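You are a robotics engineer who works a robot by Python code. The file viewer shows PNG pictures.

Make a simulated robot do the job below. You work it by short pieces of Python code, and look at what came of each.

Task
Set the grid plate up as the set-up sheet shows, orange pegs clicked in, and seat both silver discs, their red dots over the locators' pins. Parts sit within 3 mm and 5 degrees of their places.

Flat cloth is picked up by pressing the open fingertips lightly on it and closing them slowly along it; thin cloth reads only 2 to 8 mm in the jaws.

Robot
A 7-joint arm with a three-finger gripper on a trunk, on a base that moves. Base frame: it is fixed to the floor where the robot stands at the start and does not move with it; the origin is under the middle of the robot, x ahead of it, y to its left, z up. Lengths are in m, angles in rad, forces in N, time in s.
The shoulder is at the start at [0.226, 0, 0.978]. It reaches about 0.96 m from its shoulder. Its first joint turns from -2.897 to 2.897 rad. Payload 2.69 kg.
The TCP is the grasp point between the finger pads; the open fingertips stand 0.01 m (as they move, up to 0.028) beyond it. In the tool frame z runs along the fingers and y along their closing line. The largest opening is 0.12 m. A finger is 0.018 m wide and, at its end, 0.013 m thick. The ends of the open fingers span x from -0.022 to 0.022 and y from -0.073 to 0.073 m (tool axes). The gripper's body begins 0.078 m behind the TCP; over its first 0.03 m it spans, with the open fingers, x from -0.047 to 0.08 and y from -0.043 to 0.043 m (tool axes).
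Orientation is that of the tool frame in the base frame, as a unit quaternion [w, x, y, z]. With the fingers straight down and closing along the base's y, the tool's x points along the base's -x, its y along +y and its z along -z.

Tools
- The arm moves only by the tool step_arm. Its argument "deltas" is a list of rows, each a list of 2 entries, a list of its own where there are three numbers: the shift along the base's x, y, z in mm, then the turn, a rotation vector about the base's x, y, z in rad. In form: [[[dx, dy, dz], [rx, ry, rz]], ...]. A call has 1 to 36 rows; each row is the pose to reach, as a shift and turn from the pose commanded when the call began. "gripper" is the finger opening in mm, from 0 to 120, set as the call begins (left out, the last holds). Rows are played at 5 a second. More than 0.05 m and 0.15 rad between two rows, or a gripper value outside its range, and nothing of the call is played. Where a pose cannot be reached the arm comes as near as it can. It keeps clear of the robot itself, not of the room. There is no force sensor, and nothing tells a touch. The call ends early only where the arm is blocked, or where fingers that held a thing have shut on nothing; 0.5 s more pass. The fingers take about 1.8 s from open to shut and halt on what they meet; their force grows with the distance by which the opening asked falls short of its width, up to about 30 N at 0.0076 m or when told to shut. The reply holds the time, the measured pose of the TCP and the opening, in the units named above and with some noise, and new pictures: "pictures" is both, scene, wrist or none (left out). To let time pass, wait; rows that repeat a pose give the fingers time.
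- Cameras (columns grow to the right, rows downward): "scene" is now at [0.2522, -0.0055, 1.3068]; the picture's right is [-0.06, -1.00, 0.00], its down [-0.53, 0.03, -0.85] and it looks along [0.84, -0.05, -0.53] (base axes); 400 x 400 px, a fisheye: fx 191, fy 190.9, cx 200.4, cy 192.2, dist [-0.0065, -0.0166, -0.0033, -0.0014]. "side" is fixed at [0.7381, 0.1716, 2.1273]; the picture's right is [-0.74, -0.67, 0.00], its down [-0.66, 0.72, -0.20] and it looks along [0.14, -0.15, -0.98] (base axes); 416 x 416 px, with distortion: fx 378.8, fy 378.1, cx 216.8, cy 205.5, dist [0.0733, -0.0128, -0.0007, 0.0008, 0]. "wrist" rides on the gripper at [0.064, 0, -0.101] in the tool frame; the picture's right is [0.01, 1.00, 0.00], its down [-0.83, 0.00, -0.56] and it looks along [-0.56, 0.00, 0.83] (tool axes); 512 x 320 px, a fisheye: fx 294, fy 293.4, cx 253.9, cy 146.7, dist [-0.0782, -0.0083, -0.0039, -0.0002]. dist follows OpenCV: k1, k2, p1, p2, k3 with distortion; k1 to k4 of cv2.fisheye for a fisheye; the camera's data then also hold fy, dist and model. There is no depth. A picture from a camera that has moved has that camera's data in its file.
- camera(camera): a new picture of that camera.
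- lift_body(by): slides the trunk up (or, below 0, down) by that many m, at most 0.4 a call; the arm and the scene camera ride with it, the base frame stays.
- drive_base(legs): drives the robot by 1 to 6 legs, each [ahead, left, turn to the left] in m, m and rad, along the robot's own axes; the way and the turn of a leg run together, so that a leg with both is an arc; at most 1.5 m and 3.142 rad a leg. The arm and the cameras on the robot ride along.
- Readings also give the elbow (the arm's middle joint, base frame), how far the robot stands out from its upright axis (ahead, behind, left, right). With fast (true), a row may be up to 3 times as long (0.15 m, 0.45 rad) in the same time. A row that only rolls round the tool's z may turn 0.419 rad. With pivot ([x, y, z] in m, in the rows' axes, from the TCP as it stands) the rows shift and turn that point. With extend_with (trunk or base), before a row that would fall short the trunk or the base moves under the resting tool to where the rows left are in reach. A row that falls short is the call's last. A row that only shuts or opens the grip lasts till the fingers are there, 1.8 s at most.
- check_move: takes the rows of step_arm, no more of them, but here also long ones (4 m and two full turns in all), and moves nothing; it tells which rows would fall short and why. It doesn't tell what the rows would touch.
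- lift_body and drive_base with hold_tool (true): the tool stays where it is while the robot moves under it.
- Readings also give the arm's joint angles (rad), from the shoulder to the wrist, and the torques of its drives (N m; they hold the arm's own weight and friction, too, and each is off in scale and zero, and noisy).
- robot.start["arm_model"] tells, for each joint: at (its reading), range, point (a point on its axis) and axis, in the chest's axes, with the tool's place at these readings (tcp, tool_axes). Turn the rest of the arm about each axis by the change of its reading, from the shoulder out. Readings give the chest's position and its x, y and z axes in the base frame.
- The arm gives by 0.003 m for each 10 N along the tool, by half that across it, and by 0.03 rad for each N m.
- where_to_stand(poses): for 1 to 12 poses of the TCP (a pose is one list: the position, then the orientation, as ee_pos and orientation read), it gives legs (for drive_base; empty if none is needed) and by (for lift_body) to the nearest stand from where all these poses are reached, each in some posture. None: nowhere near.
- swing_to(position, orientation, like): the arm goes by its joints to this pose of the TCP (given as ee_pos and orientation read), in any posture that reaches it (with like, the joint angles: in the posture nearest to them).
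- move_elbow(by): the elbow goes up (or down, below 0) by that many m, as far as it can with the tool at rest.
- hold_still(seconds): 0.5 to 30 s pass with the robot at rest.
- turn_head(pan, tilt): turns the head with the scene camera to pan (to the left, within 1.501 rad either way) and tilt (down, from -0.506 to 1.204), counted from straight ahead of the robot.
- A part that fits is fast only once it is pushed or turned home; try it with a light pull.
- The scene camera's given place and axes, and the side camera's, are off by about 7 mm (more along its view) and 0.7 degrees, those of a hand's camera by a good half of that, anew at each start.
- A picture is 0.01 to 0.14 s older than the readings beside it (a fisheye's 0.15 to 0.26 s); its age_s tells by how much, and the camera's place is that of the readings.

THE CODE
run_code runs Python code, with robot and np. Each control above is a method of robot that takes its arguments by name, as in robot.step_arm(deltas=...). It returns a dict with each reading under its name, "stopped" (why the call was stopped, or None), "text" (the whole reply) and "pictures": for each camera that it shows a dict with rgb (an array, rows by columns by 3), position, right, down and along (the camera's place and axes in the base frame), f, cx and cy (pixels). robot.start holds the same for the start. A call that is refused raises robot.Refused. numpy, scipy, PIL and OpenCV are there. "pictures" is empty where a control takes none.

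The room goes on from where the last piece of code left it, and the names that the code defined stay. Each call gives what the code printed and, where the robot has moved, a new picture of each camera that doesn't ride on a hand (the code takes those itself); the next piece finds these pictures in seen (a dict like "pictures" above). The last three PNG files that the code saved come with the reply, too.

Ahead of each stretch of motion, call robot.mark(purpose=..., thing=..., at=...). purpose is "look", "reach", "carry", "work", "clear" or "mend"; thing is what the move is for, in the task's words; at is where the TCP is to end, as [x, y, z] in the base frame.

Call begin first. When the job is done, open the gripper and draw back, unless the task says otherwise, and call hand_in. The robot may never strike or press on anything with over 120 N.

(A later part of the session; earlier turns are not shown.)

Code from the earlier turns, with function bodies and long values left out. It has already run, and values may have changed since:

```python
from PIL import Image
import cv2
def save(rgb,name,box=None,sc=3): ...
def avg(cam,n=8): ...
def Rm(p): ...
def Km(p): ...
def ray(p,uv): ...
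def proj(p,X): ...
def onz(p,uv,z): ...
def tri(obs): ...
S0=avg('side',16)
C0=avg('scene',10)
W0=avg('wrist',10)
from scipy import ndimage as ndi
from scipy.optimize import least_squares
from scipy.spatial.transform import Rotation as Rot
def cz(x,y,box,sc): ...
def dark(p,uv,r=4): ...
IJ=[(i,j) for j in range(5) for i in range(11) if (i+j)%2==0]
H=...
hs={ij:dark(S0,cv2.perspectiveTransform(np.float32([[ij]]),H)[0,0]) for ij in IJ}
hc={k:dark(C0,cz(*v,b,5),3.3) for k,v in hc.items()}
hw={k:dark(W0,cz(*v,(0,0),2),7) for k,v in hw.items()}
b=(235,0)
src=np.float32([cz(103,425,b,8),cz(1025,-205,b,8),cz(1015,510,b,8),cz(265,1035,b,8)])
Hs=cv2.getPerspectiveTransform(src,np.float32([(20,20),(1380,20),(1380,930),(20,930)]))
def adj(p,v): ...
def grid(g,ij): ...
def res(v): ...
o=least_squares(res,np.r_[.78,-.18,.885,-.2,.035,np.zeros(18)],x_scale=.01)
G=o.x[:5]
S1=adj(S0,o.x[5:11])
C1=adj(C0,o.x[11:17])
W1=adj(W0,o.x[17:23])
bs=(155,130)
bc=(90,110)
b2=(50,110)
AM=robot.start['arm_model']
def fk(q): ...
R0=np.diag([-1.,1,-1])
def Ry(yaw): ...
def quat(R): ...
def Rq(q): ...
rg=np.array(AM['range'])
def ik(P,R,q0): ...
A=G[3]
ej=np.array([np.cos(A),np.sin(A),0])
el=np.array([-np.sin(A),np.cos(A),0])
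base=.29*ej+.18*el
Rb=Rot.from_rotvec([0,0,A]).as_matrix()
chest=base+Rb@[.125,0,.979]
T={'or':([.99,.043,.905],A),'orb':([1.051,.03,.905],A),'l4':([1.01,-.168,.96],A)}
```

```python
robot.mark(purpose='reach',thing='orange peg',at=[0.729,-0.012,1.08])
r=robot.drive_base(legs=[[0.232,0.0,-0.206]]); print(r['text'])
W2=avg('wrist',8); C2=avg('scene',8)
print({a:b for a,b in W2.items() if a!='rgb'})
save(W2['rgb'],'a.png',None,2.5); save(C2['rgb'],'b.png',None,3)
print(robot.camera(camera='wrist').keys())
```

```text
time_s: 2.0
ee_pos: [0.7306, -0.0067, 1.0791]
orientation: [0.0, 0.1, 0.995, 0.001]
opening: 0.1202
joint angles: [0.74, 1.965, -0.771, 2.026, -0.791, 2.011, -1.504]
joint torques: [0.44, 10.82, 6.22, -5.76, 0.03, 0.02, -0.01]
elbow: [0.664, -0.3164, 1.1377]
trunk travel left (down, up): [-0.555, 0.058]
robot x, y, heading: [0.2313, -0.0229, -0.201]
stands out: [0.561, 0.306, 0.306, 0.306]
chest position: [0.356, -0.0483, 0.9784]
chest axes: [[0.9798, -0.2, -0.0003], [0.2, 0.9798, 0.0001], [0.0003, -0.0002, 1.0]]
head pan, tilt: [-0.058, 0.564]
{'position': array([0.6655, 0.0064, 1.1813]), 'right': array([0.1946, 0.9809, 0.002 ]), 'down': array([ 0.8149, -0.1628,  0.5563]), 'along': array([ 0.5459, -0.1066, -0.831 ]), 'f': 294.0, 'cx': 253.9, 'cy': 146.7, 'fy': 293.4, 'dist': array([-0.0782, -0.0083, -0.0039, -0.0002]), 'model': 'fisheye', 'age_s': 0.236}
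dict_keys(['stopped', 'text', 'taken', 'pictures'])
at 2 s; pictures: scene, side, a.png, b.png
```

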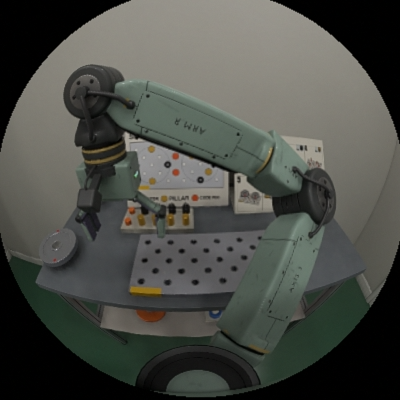

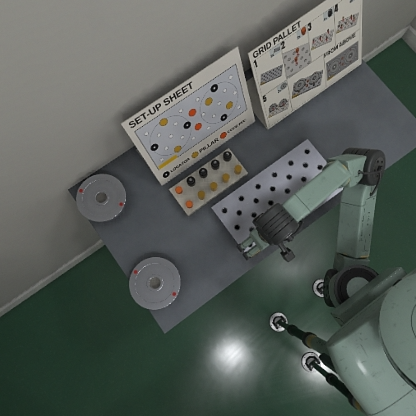

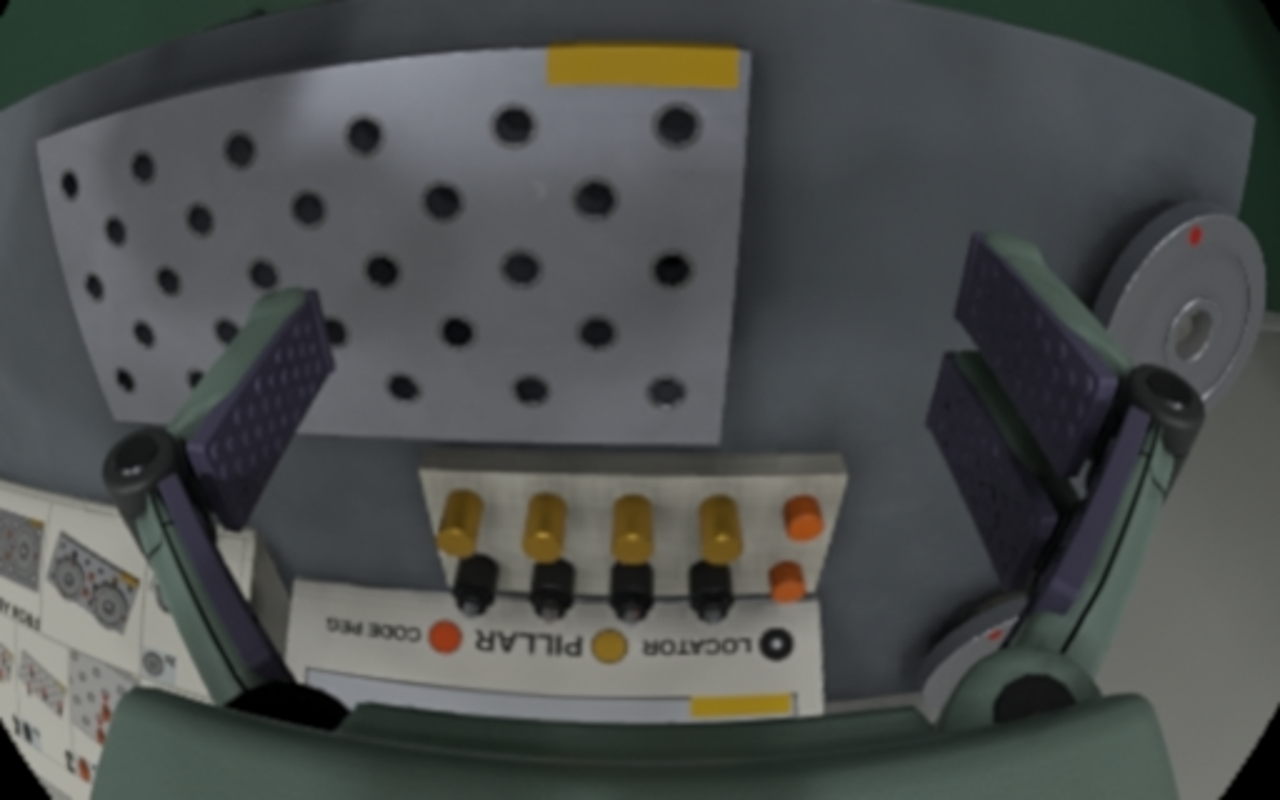

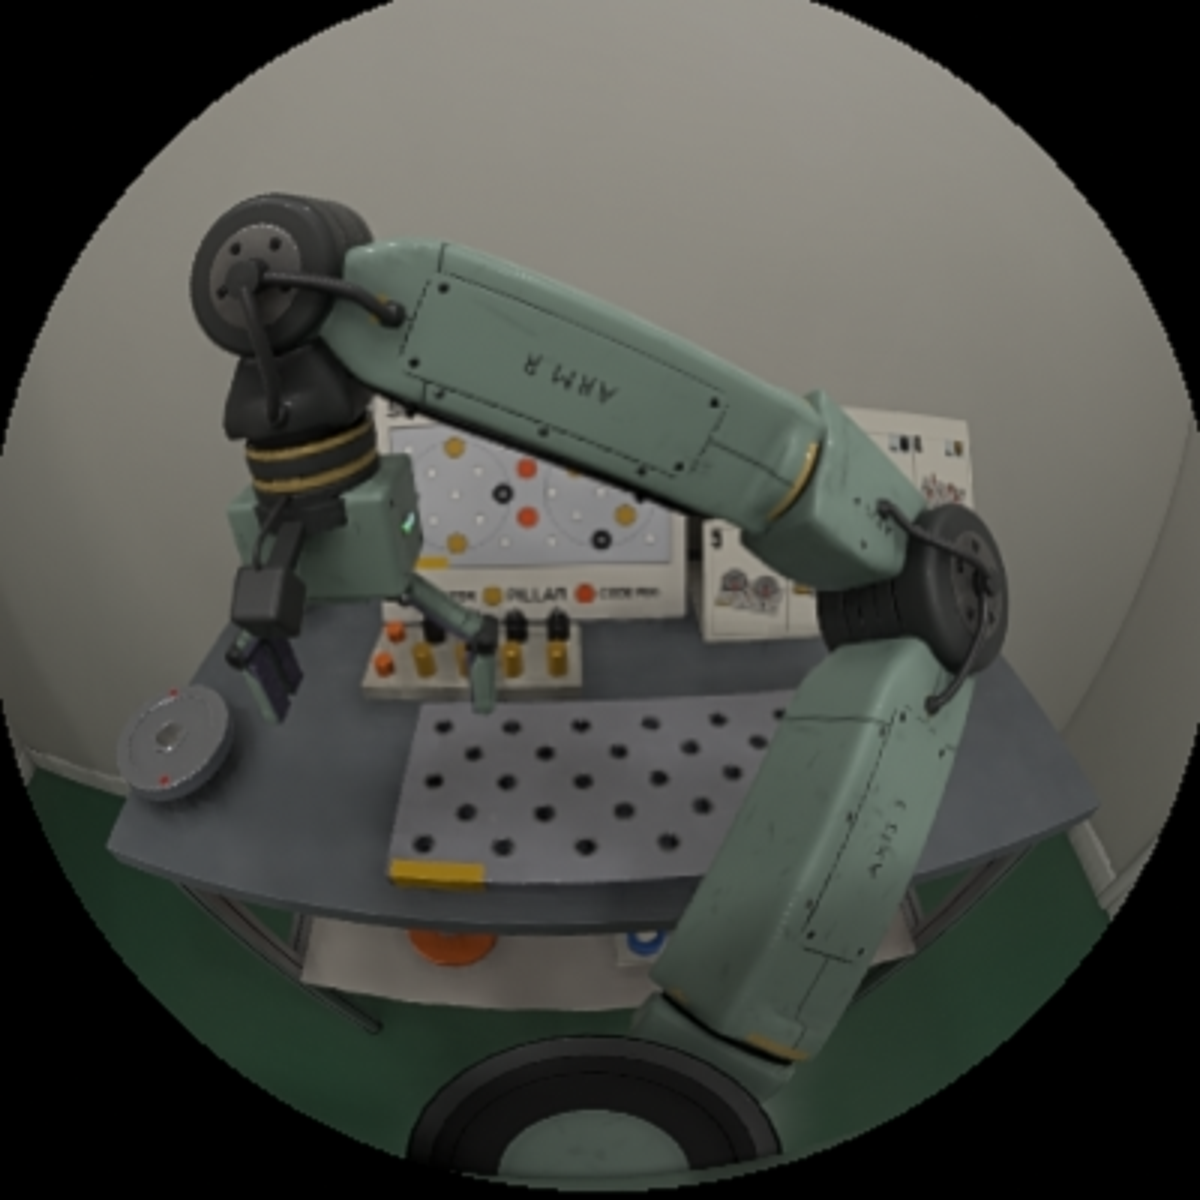

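```python
def samp(p,X):
    uv=proj(p,X); im=p['rgb'].astype(float)
    return np.stack([ndi.map_coordinates(im[...,c],[uv[:,1],uv[:,0]],order=3,mode='nearest') for c in range(3)],-1)
def ortho(p,c,w,h,res=.0004,yaw=None):
    yaw=A if yaw is None else yaw
    f=np.array([np.cos(yaw),np.sin(yaw),0]); l=np.array([-np.sin(yaw),np.cos(yaw),0])
    u=np.arange(-w/2,w/2+1e-9,res); v=np.arange(-h/2,h/2+1e-9,res); U,V=np.meshgrid(u,v)
    X=np.array(c)-U[...,None]*l-V[...,None]*f
    return np.clip(samp(p,X.reshape(-1,3)).reshape(len(v),len(u),3),0,255)
G[4]=.05/2**.5
h2={(0,0):(677,125),(2,0):(513,125),(4,0):(365,135),(6,0):(240,149),(8,0):(143,166),(10,0):(69,184),(1,1):(595,198),(3,1):(443,201),(5,1):(308,209),(7,1):(200,219),(9,1):(116,230),(0,2):(672,269),(2,2):(521,268),(4,2):(382,270),(8,2):(167,280),(10,2):(94,286),(1,3):(597,332),(3,3):(457,331),(9,3):(144,333),(0,4):(666,392),(2,4):(531,389),(4,4):(403,387),(10,4):(125,380)}
h2={k:dark(W2,cz(*v,(0,0),2.5),11 if k[0]<5 else 8) for k,v in h2.items()}
def pnp(p,h):
    o=least_squares(lambda v:(proj(adj(p,v),grid(G,list(h)))-np.array(list(h.values()))).ravel(),np.zeros(6),x_scale=.01)
    return adj(p,o.x),o.x,np.sqrt(np.mean(o.fun**2))
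W2a,v,e=pnp(W2,h2); print(v,e)
save(np.clip(ortho(W2a,grid(G,(3,2))[0],.32,.21,.00025)*1.5,0,255),'a.png',None,1)
save(np.clip(W2['rgb']*1.6,0,255),'b.png',(160,175,345,260),8)
save(np.clip(C2['rgb']*1.5,0,255),'c.png',(115,195,200,240),16)
```

```text
[ 0.0002004   0.00144196  0.00130772 -0.00813453 -0.00325924 -0.00540839] 0.19351827834226526
at 2 s; pictures: a.png, b.png, c.png
```

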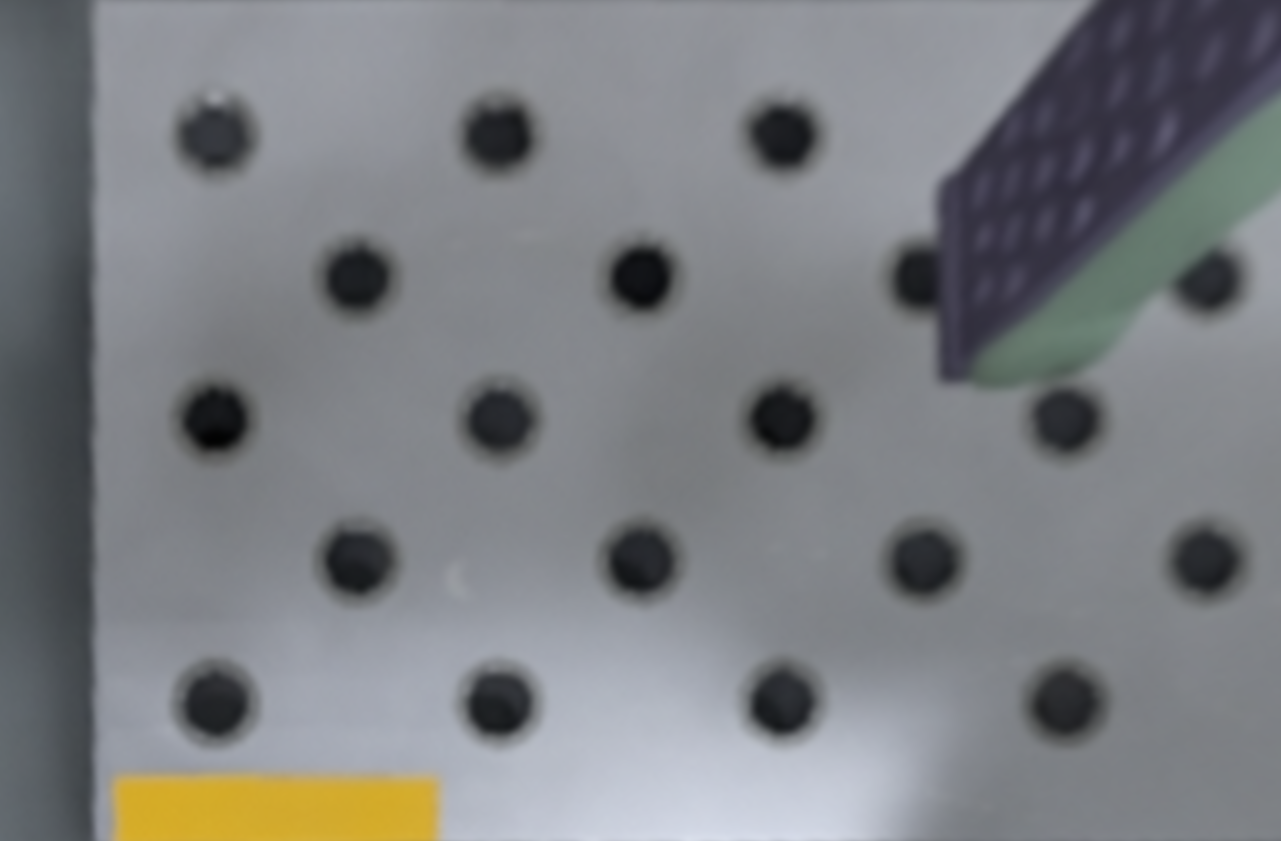

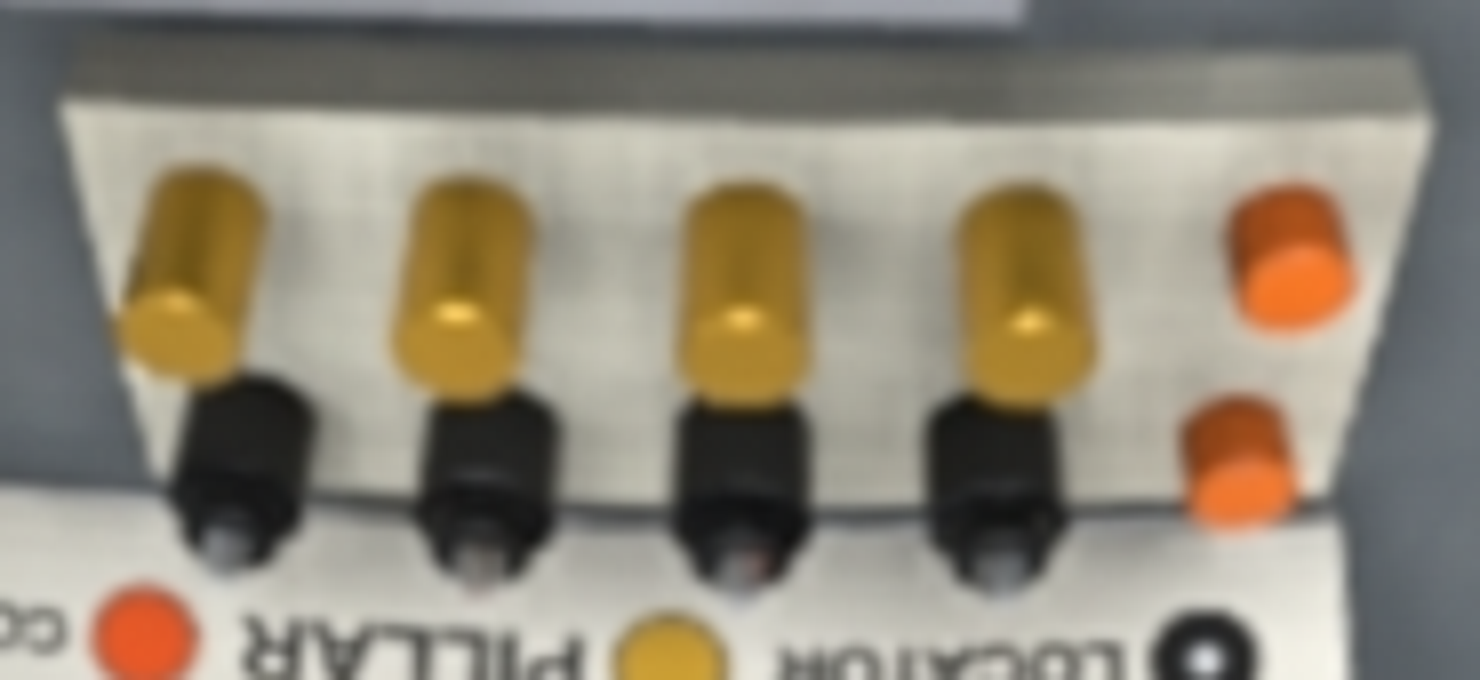

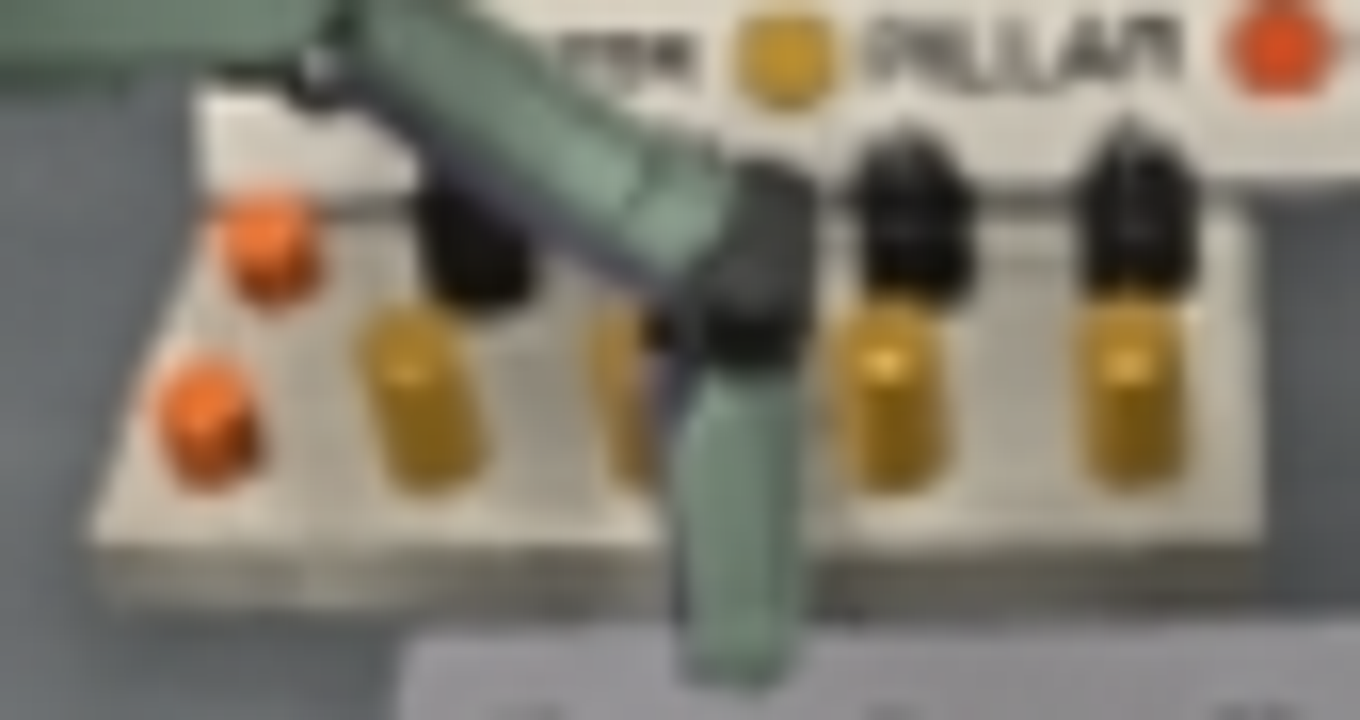

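```python
def pnp_pr(p,h,sg=1):
    o=least_squares(lambda v:np.r_[(proj(adj(p,v),grid(G,list(h)))-np.array(list(h.values()))).ravel()/.2,v/np.array([.004,.004,.007,.007,.007,.007])/sg],np.zeros(6),x_scale=.01)
    return adj(p,o.x),o.x,np.sqrt(np.mean((o.fun[:-6]*.2)**2))
S1,v,e=pnp_pr(S0,hs); print(v,e)
bw=(160,175)
for n,a,c in [('or front',(239,519),(1293,283)),('or back',(166,418),(1241,490)),('p1',(323,448),(1030,362)),('p2',(410,387),(744,360)),('p3',(496,327),(458,353)),('p4',(581,266),(181,341)),('pin1',(250,349),(1003,562)),('pin4',(507,171),(225,545)),('rack FL',(234,602),(1436,122)),('rack FR',(652,299),(58,103)),('rack BL',(95,416),(1332,497)),('rack BR',(516,124),(160,485)),('sheet BL',(48,390),(1340,517))]:
    X,e=tri([(S1,cz(*a,bs,7)),(W2a,cz(*c,bw,8))]); print(n,np.round(X,4),round(X@ej,4),round(X@el,4),e)
print('table corner',tri([(S1,cz(460,892,b2,4)),(W2a,cz(1256,118,(0,0),2.5))]))
print('dot',tri([(S1,cz(497,736,b2,4)),(W2a,cz(1195,236,(0,0),2.5))]))
print('sheet TL', onz(S1,[cz(56,618,(110,0),5)],1.133)[0]@ej)
```

```text
[-1.47407920e-03  1.48972916e-04  1.65811354e-03  4.53750848e-05
 -4.14192757e-03  4.75102184e-03] 0.035111251859073066
or front [0.9913 0.0429 0.8901] 0.9615 0.2449 [array([ 0., -0.]), array([ 0.1, -0. ])]
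or back [1.0508 0.0303 0.8915] 1.0224 0.2448 [array([ 0., -0.]), array([ 0., -0.])]
p1 [ 0.9817 -0.0069  0.9076] 0.9623 0.1942 [array([-0.,  0.]), array([-0.,  0.])]
p2 [ 0.9713 -0.0564  0.9072] 0.9623 0.1437 [array([-0.,  0.]), array([-0.2,  0. ])]
p3 [ 0.9608 -0.1057  0.9074] 0.9621 0.0933 [array([-0.1,  0.1]), array([-0.2,  0. ])]
p4 [ 0.9509 -0.1554  0.9073] 0.9626 0.0426 [array([-0.1,  0.1]), array([-0.3, -0. ])]
pin1 [ 1.0401 -0.0189  0.9087] 1.0219 0.1945 [array([-0.1,  0.1]), array([-0.2,  0.1])]
pin4 [ 1.0084 -0.1673  0.91  ] 1.0213 0.0427 [array([ 0.1, -0. ]), array([ 0.2, -0. ])]
rack FL [0.9679 0.0728 0.8779] 0.9325 0.2695 [array([ 0. , -0.1]), array([ 0.1, -0.1])]
rack FR [ 0.9197 -0.1752  0.8737] 0.9361 0.0168 [array([-0.1,  0. ]), array([-0.2, -0. ])]
rack BL [1.0812 0.0512 0.875 ] 1.0478 0.2715 [array([-0.1,  0.1]), array([-0.2,  0.1])]
rack BR [ 1.0294 -0.1974  0.8751] 1.048 0.0176 [array([-0.1,  0.1]), array([-0.3, -0. ])]
sheet BL [1.112  0.0555 0.8585] 1.077 0.282 [array([-0.1,  0.1]), array([-0.2,  0.1])]
table corner (array([0.76757347, 0.39710141, 0.85720494]), [array([0.1, 0.2]), array([-0.1,  0.4])])
dot (array([0.82612637, 0.28648296, 0.90187606]), [array([-0., -0.]), array([ 0. , -0.1])])
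sheet TL 1.2068614634955601
at 2 s; pictures: none, as the robot has not moved
```

```python
from scipy.interpolate import BSpline
CP=np.array(r['ee_pos']); CR=Rq(r['orientation']); LOG=[]
def rows_for(P,R,via=(),step=.04,nmin=2):
    pts=np.array([CP]+[np.array(v,float) for v in via]+[np.array(P,float)])
    k=min(2,len(pts)-1); n=len(pts); t=np.r_[[0]*k,np.linspace(0,1,n-k+1),[1]*k]
    c=BSpline(t,pts,k)(np.linspace(0,1,400)); L=np.r_[0,np.cumsum(np.linalg.norm(np.diff(c,axis=0),axis=1))]
    rv=Rot.from_matrix(R@CR.T).as_rotvec()
    N=int(max(nmin,np.ceil(1.3*L[-1]/step),np.ceil(1.3*np.linalg.norm(rv)/.13)))
    u=np.arange(1,N+1)/N; s=.45*u+.55*(3*u**2-2*u**3)
    return [[[float(1000*(np.interp(x*L[-1],L,c[:,d])-CP[d])) for d in range(3)],[float(a) for a in rv*x]] for x in s]
def state(r):
    P=np.array(r['ee_pos']); R=Rq(r['orientation'])
    print('t',r['time_s'],'stop',r['stopped'],'P',P,'err mm',np.round(1000*(P-CP),1),'rot err mrad',np.round(1000*Rot.from_matrix(R@CR.T).as_rotvec(),1),'open',r['opening'],'\n  q',r['joint angles'],'tau',r['joint torques'],'chest',r['chest position'],'elbow',r['elbow'])
def play(rows,g=None):
    global CP,CR,last
    kw={} if g is None else {'gripper':float(g)}
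    r=robot.step_arm(deltas=rows,**kw)
    CP=CP+np.array(rows[-1][0])/1000; CR=Rot.from_rotvec(rows[-1][1]).as_matrix()@CR; last=r; LOG.append((CP.copy(),CR.copy(),r)); state(r)
    if r['stopped']: print(r['text']); raise RuntimeError('stopped')
    return r
def go(P,R=None,via=(),g=None,step=.045,nmin=2):
    return play(rows_for(P,CR if R is None else R,via,step,nmin),g)
def mark(p,t,at): robot.mark(purpose=p,thing=t,at=[round(float(a),4) for a in at])
def JL(j,l,z): return j*ej+l*el+np.array([0,0,z])
def jl(X): return np.round([X@ej,X@el,X[2]],4)
Z=np.array([0,0,1.]); RA=Ry(A)
P=JL(.962,.2448,.945)
print(robot.check_move(deltas=rows_for(P,RA,[JL(.95,.24,1.02)]))['text'])
mark('reach','orange peg',JL(.962,.2448,.906))
r=go(P,RA,[JL(.95,.24,1.02)],g=40)
W3=avg('wrist',8); save(W3['rgb'],'a.png',None,2.5)
C3=avg('scene',8); save(C3['rgb'],'b.png',(80,150,220,260),9)
```

```text
every row is in reach
t 4.4 stop None P [0.9931 0.0445 0.9442] err mm [ 1.4  1.9 -0.8] rot err mrad [-3.8  2.4 -2.1] open 0.0396 
  q [0.347, 1.845, -1.347, 1.447, -1.319, 1.82, -1.976] tau [0.83, 18.54, 9.96, -1.72, -0.04, 0.03, 0.02] chest [0.3564, -0.0483, 0.9786] elbow [0.7652, -0.2186, 1.0816]
at 4 s; pictures: scene, side, a.png, b.png
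```

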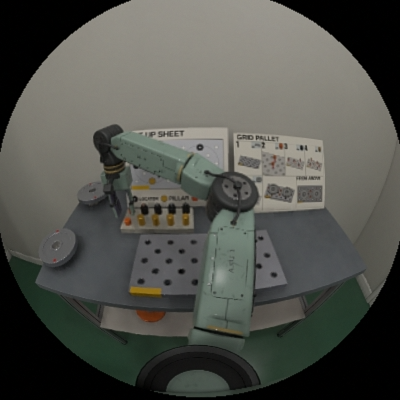

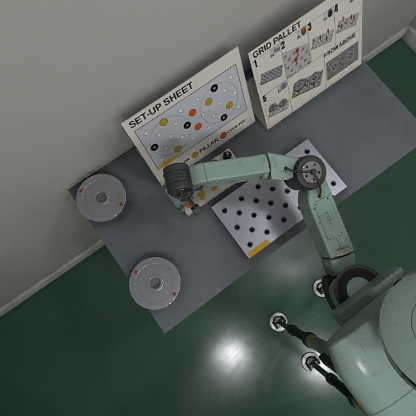

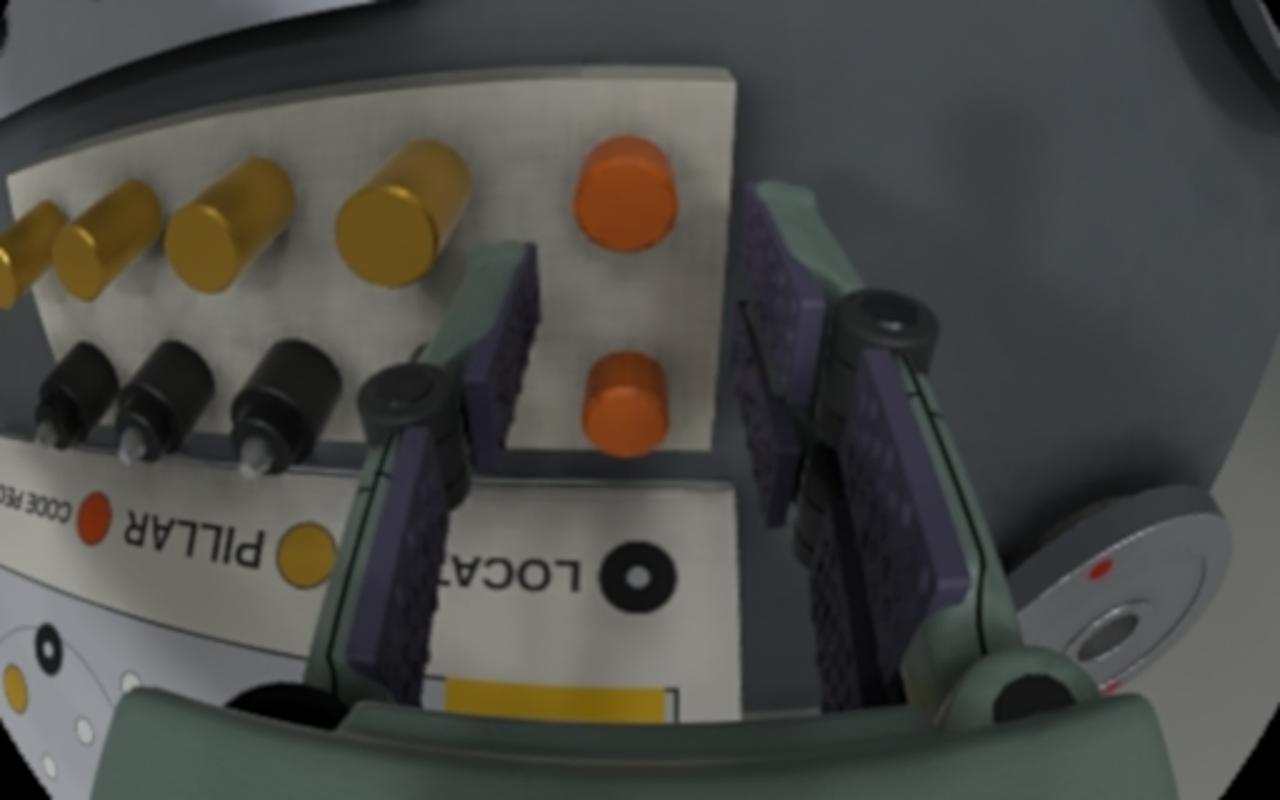

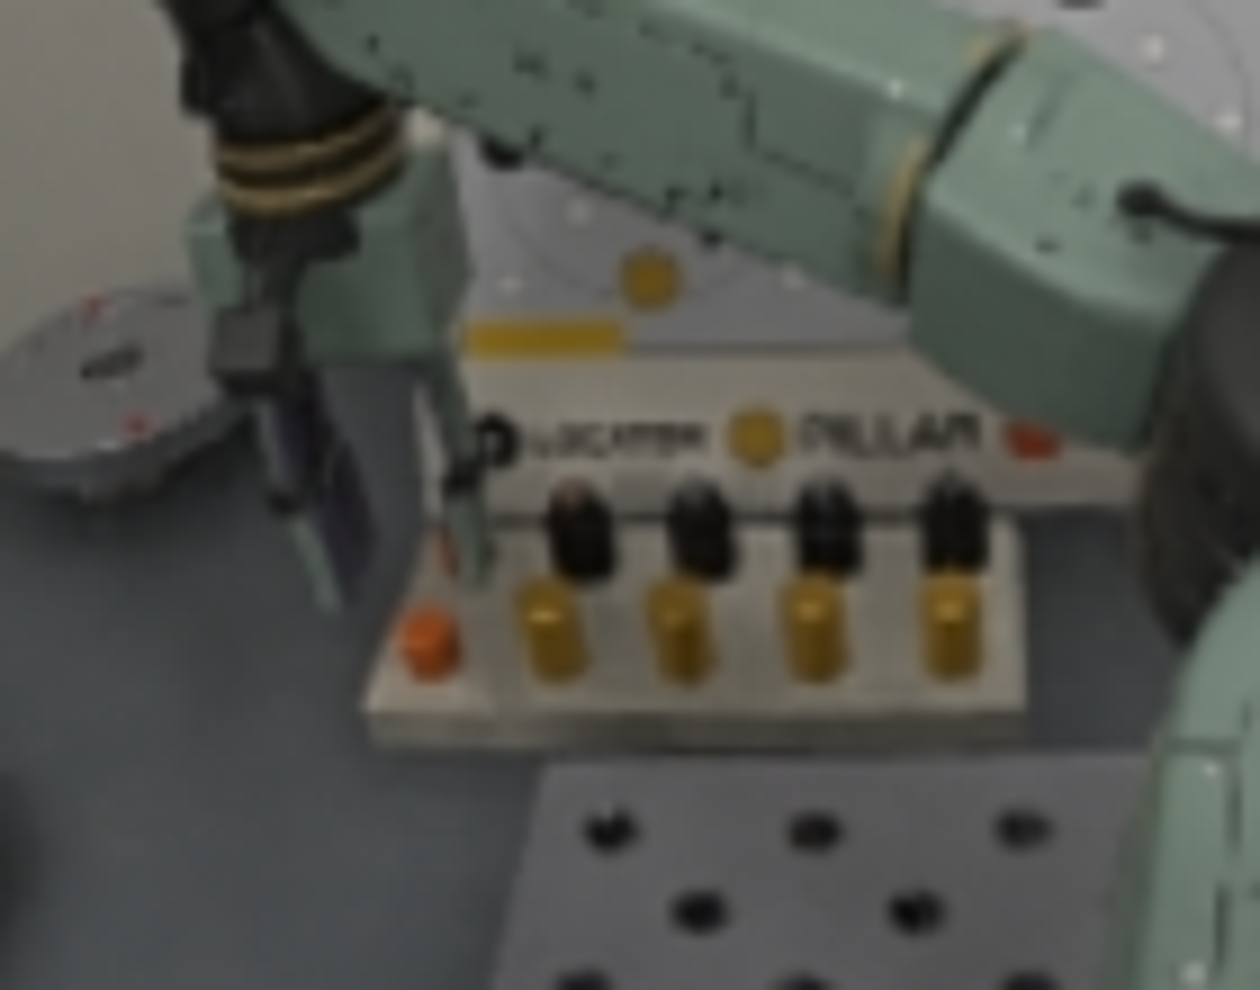

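```python
r3=r
save(np.clip(W3['rgb']*1.8,0,255),'a.png',(170,40,350,200),8)
save(np.clip(W3['rgb']*2.2,0,255),'b.png',(0,45,195,200),7)
save(np.clip(C3['rgb']*1.4,0,255),'c.png',(228,128,330,216),13)
```

```text
at 4 s; pictures: a.png, b.png, c.png
```

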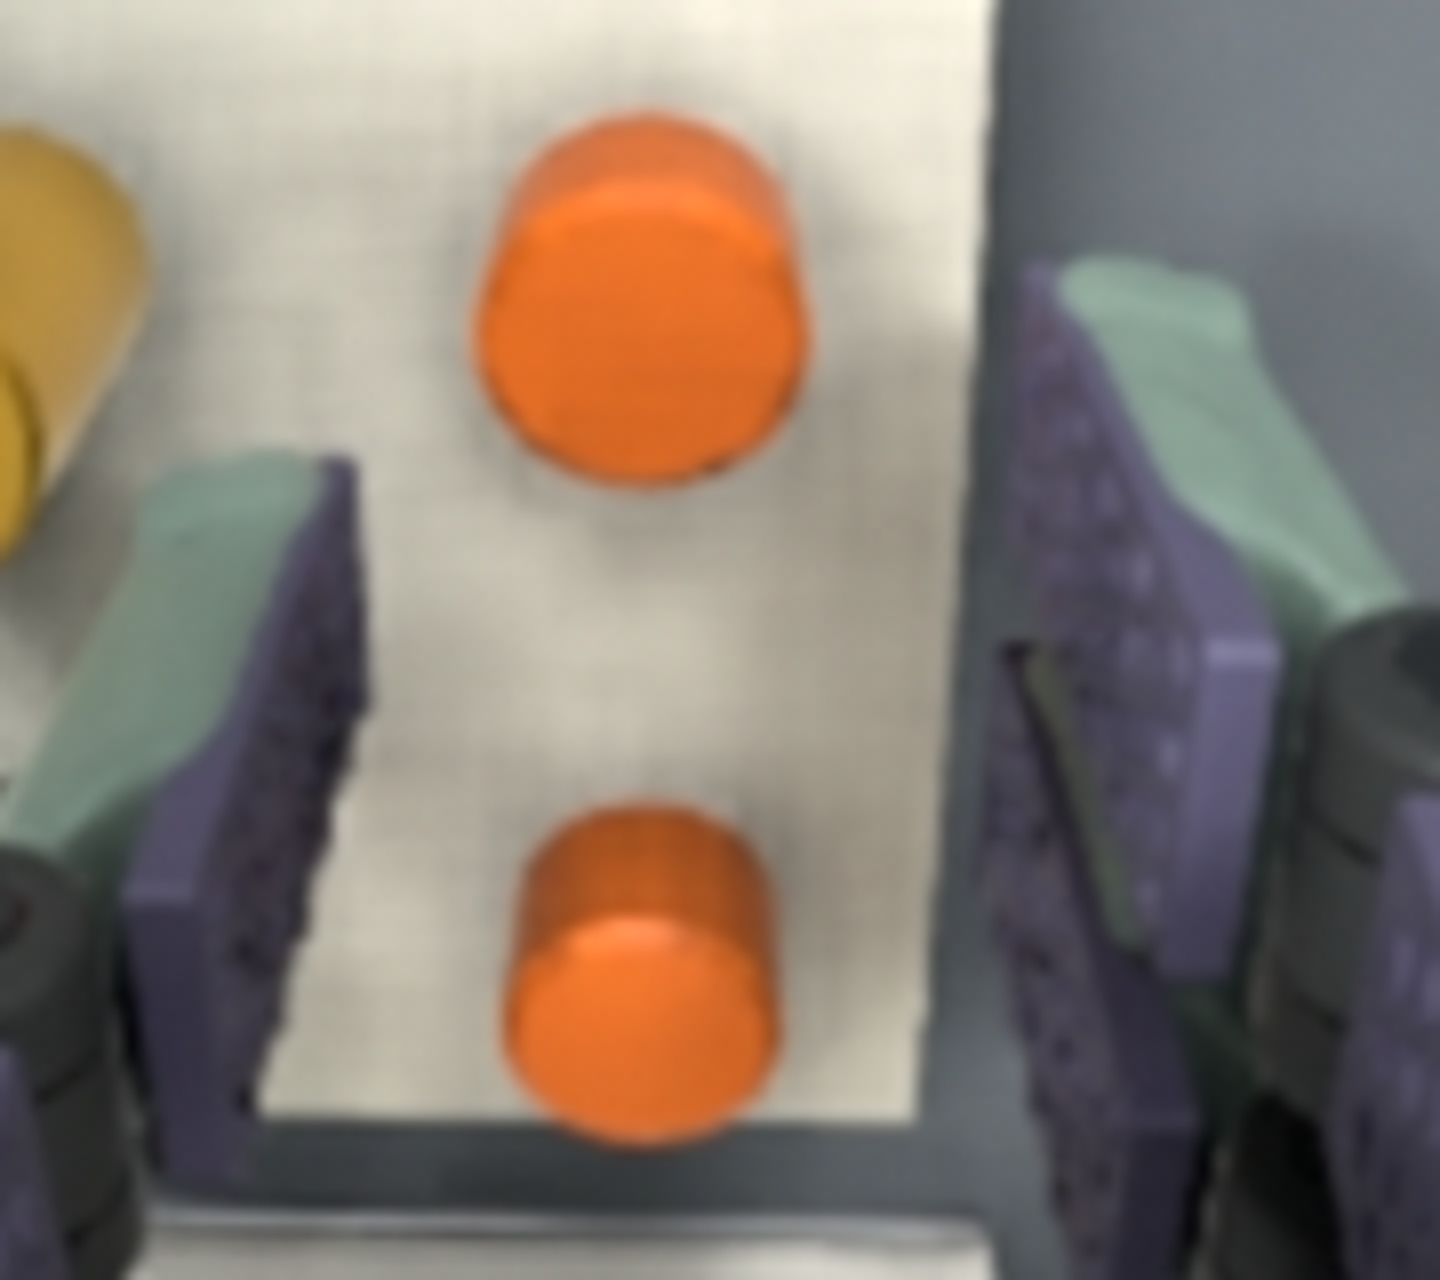

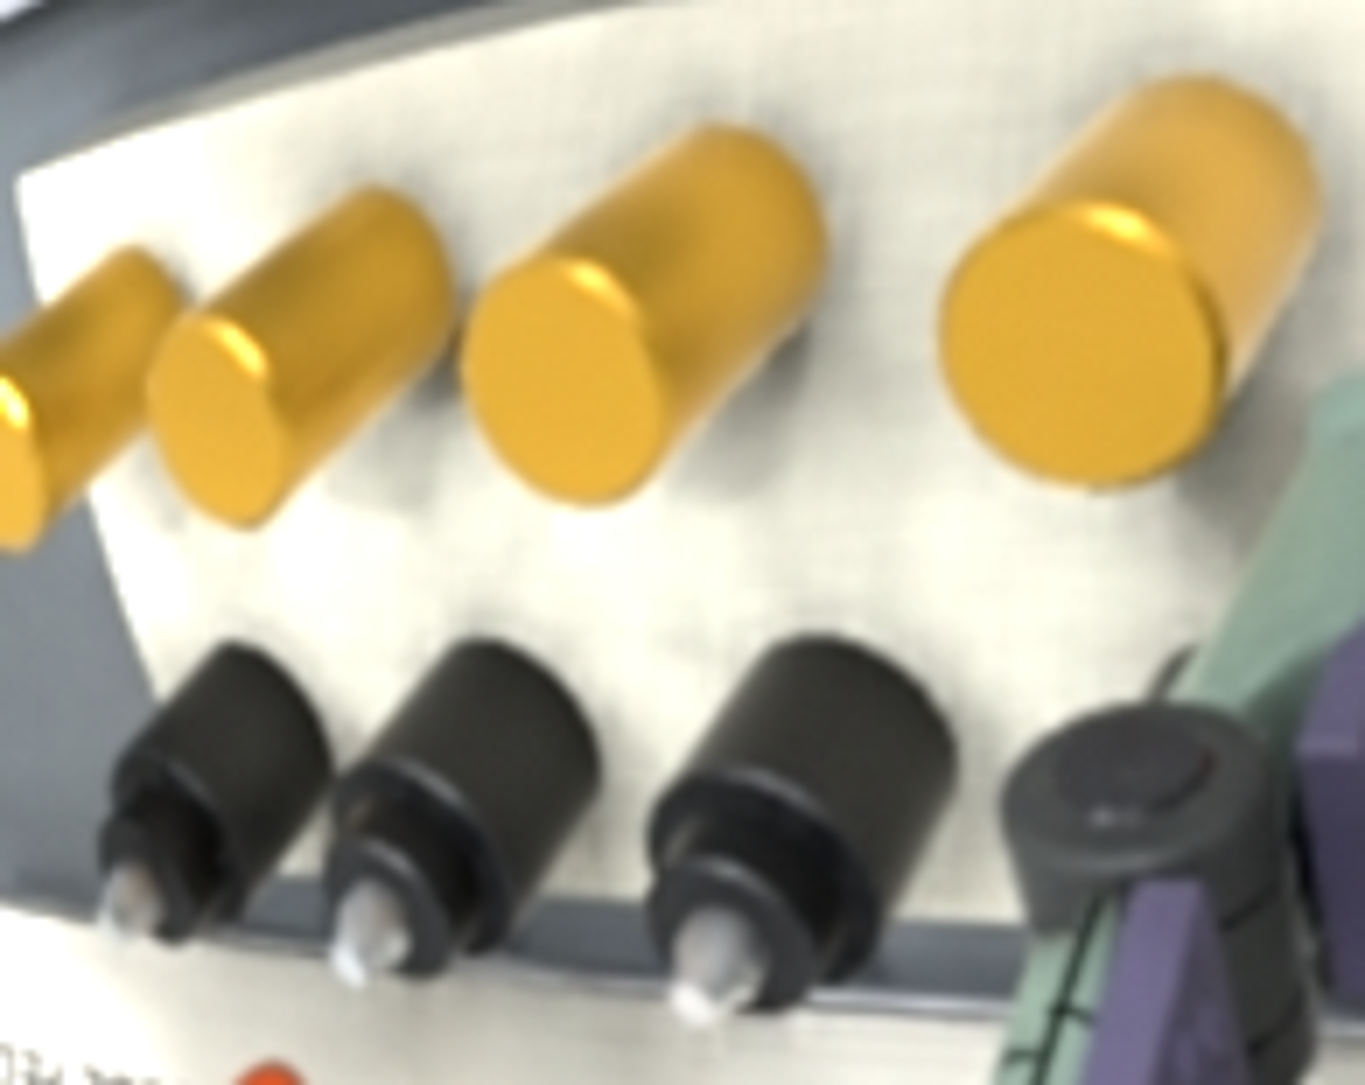

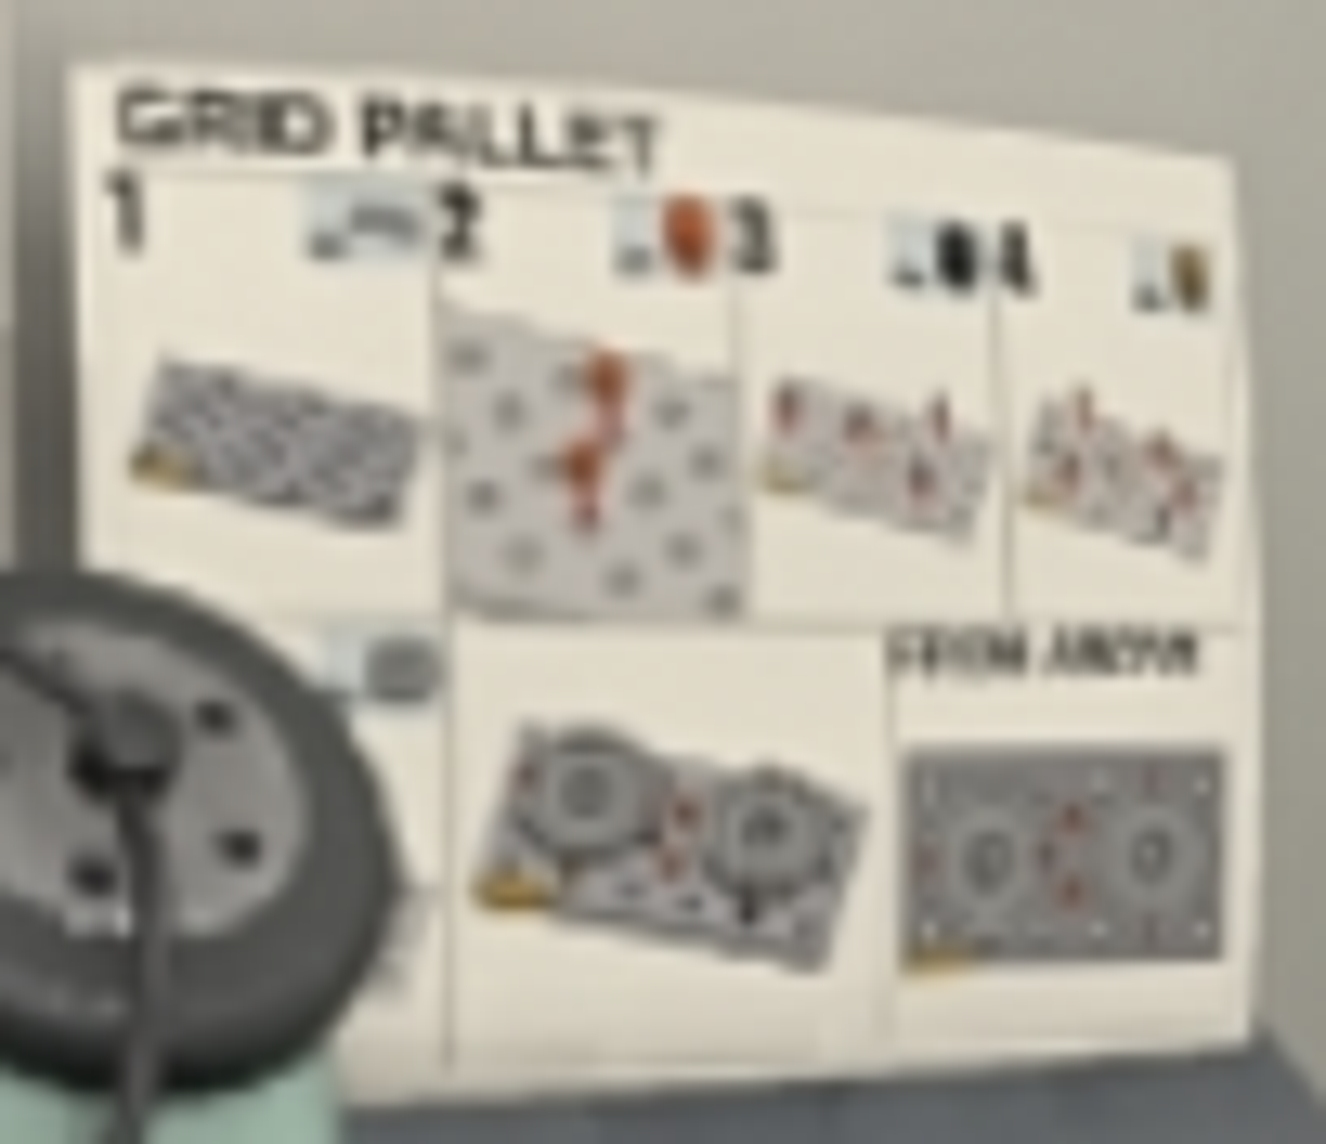

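```python
def rel(p,r):
    R=Rq(r['orientation']); return np.round(R.T@(p['position']-np.array(r['ee_pos'])),4), np.round(Rot.from_matrix(R.T@Rm(p)).as_rotvec(),4)
r2={'ee_pos':[0.7306,-0.0067,1.0791],'orientation':[0.0,0.1,0.995,0.001]}
print(rel(W0,robot.start),rel(W2,r2),rel(W3,r3),sep='\n')
ba=(170,40); bb=(0,45); o0=(0,0)
VIEWS={'S':dict(p=S0,cam='S',h=hs,pt={}),'C0':dict(p=C0,cam='C',h=hc,pt={}),'W0':dict(p=W0,cam='W',h=hw,pt={}),'W2':dict(p=W2,cam='W',h=h2,pt={}),'W3':dict(p=W3,cam='W',h={},pt={})}
for n,a,c,d in [('o1',(239,519),(1293,283),cz(641,333,ba,8)),('o2',(166,418),(1241,490),cz(643,1033,ba,8)),('p1',(323,448),(1030,360),cz(1083,343,bb,7)),('p2',(410,387),(744,358),cz(565,379,bb,7)),('p3',(496,327),(458,352),cz(218,421,bb,7)),('p4',(581,266),(181,341),None),('FL',(234,602),(1436,122),cz(737,81,o0,2.5)),('FR',(652,299),(58,103),cz(14,178,bb,7)),('BL',(95,416),(1332,497),cz(917,1126,ba,8)),('SB',(48,390),(1340,517),cz(992,1240,ba,8))]:
    VIEWS['S']['pt'][n]=cz(*a,bs,7); VIEWS['W2']['pt'][n]=cz(*c,bw,8)
    if d is not None: VIEWS['W3']['pt'][n]=d
for n,a,c,d in [('sl',(79,313),(776,644),(638,577)),('sp',(280,173),(609,646),(307,555)),('so',(479,37),(445,637),(94,518))]:
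    VIEWS['S']['pt'][n]=cz(*a,bs,7); VIEWS['W2']['pt'][n]=cz(*c,o0,2.5); VIEWS['W3']['pt'][n]=cz(*d,o0,2.5)
def bundle(sp=.0004,sr=.001):
    global G,HE,PT,CE
    names=sorted({n for v in VIEWS.values() for n in v['pt']})
    X0=np.array([tri([(v['p'],v['pt'][n]) for v in VIEWS.values() if n in v['pt']])[0] for n in names])
    vs=list(VIEWS); nv=len(vs)
    def unpack(x): return np.r_[x[:4],.05/2**.5],dict(zip('SCW',x[4:22].reshape(3,6))),x[22:22+6*nv].reshape(nv,6),dict(zip(names,x[22+6*nv:].reshape(-1,3)))
    def f(x):
        g,ce,pe,pt=unpack(x); r=[]
        for c,sg in zip('SCW',(1,1,.55)): r.append(ce[c]/np.array([.004,.004,.007,.007,.007,.007])/sg)
        for k,n in enumerate(vs):
            v=VIEWS[n]; q=adj(v['p'],ce[v['cam']]+pe[k]); m=5 if n in('C0','W0') else 1
            r.append(pe[k]/np.array([sp]*3+[sr]*3)/m)
            if v['h']: r.append(((proj(q,grid(g,list(v['h'])))-np.array(list(v['h'].values())))/.3).ravel())
            if v['pt']: r.append(((proj(q,[pt[a] for a in v['pt']])-np.array(list(v['pt'].values())))/.5).ravel())
        return np.concatenate(r)
    o=least_squares(f,np.r_[G[:4],np.zeros(18+6*nv),X0.ravel()],x_scale=.01)
    G,CE,pe,PT=unpack(o.x); HE=CE['W']; sd=np.sqrt(np.diag(np.linalg.inv(o.jac.T@o.jac)))
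    print('cost',round(o.cost,1),'G',np.round(G,4),'sd',np.round(sd[:4],4)); print('HE',np.round(HE*1e3,1),'sd',np.round(sd[16:22]*1e3,1))
    for k,n in enumerate(vs): VIEWS[n]['q']=adj(VIEWS[n]['p'],CE[VIEWS[n]['cam']]+pe[k])
    print({n:np.round(pe[k]*1e3,1).tolist() for k,n in enumerate(vs)})
bundle()
for n in PT: print(n,jl(PT[n]))
q=VIEWS['W3']['q']; R=Rq(r3['orientation']); c=R.T@(q['position']-np.array(r3['ee_pos']))
for n,uv,y in [('single near',cz(358,457,ba,8),-.02),('single far',cz(372,708,ba,8),-.02),('dbl 1',cz(1022,262,ba,8),.02),('dbl 3',cz(1000,648,ba,8),.02),('dbl 4',cz(976,865,ba,8),.02)]:
    d=R.T@ray(q,uv)[0]; print(n,[np.round(c+d*(z-c[2])/d[2],4) for z in (.026,.028)])
```

```text
(array([ 0.0654, -0.0014, -0.1008]), array([-0.4633, -0.4613,  1.5146]))
(array([ 6.640e-02,  1.000e-04, -1.022e-01]), array([-0.463 , -0.4609,  1.5166]))
(array([ 6.630e-02, -1.000e-04, -1.005e-01]), array([-0.466 , -0.4622,  1.5162]))
cost 26.1 G [ 0.7827 -0.1806  0.8735 -0.2069  0.0354] sd [0.0024 0.002  0.0028 0.0022]
HE [ 0.1  0.9 -0.7 -4.5 -2.3 -4.5] sd [2.  2.  3.1 2.  1.9 2.1]
{'S': [-0.0, 0.0, 0.0, -0.0, -0.0, 0.1], 'C0': [-0.1, 0.6, -0.3, -4.7, 1.3, -1.7], 'W0': [0.4, -2.1, -1.1, 1.8, 0.4, 2.0], 'W2': [-0.1, -0.2, -0.2, -0.3, -0.6, 0.2], 'W3': [0.1, 0.3, 0.3, -0.1, 0.4, -0.6]}
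BL [1.0434 0.2704 0.8762]
FL [0.931  0.27   0.8773]
FR [0.9309 0.0178 0.8765]
SB [1.074  0.2819 0.8596]
o1 [0.9577 0.2444 0.8916]
o2 [1.0194 0.2445 0.8922]
p1 [0.9566 0.194  0.9094]
p2 [0.9564 0.1436 0.9098]
p3 [0.9563 0.0937 0.9102]
p4 [0.9594 0.0428 0.9079]
sl [1.0877 0.2483 0.8896]
so [1.0866 0.0087 0.8896]
sp [1.0876 0.1281 0.8891]
single near [array([ 0.0076, -0.0189,  0.026 ]), array([ 0.0067, -0.0192,  0.028 ])]
single far [array([-0.0099, -0.019 ,  0.026 ]), array([-0.0111, -0.0193,  0.028 ])]
dbl 1 [array([0.0206, 0.02  , 0.026 ]), array([0.0199, 0.0203, 0.028 ])]
dbl 3 [array([-0.0052,  0.0205,  0.026 ]), array([-0.0063,  0.0208,  0.028 ])]
dbl 4 [array([-0.0216,  0.0203,  0.026 ]), array([-0.023 ,  0.0206,  0.028 ])]
at 4 s; pictures: none, as the robot has not moved
```

```python
save(np.clip(W2['rgb']*2,0,255),'a.png',(60,100,150,220),9)
save(np.clip(W2['rgb']*2,0,255),'b.png',(360,80,460,245),7)
```

```text
at 4 s; pictures: a.png, b.png
```

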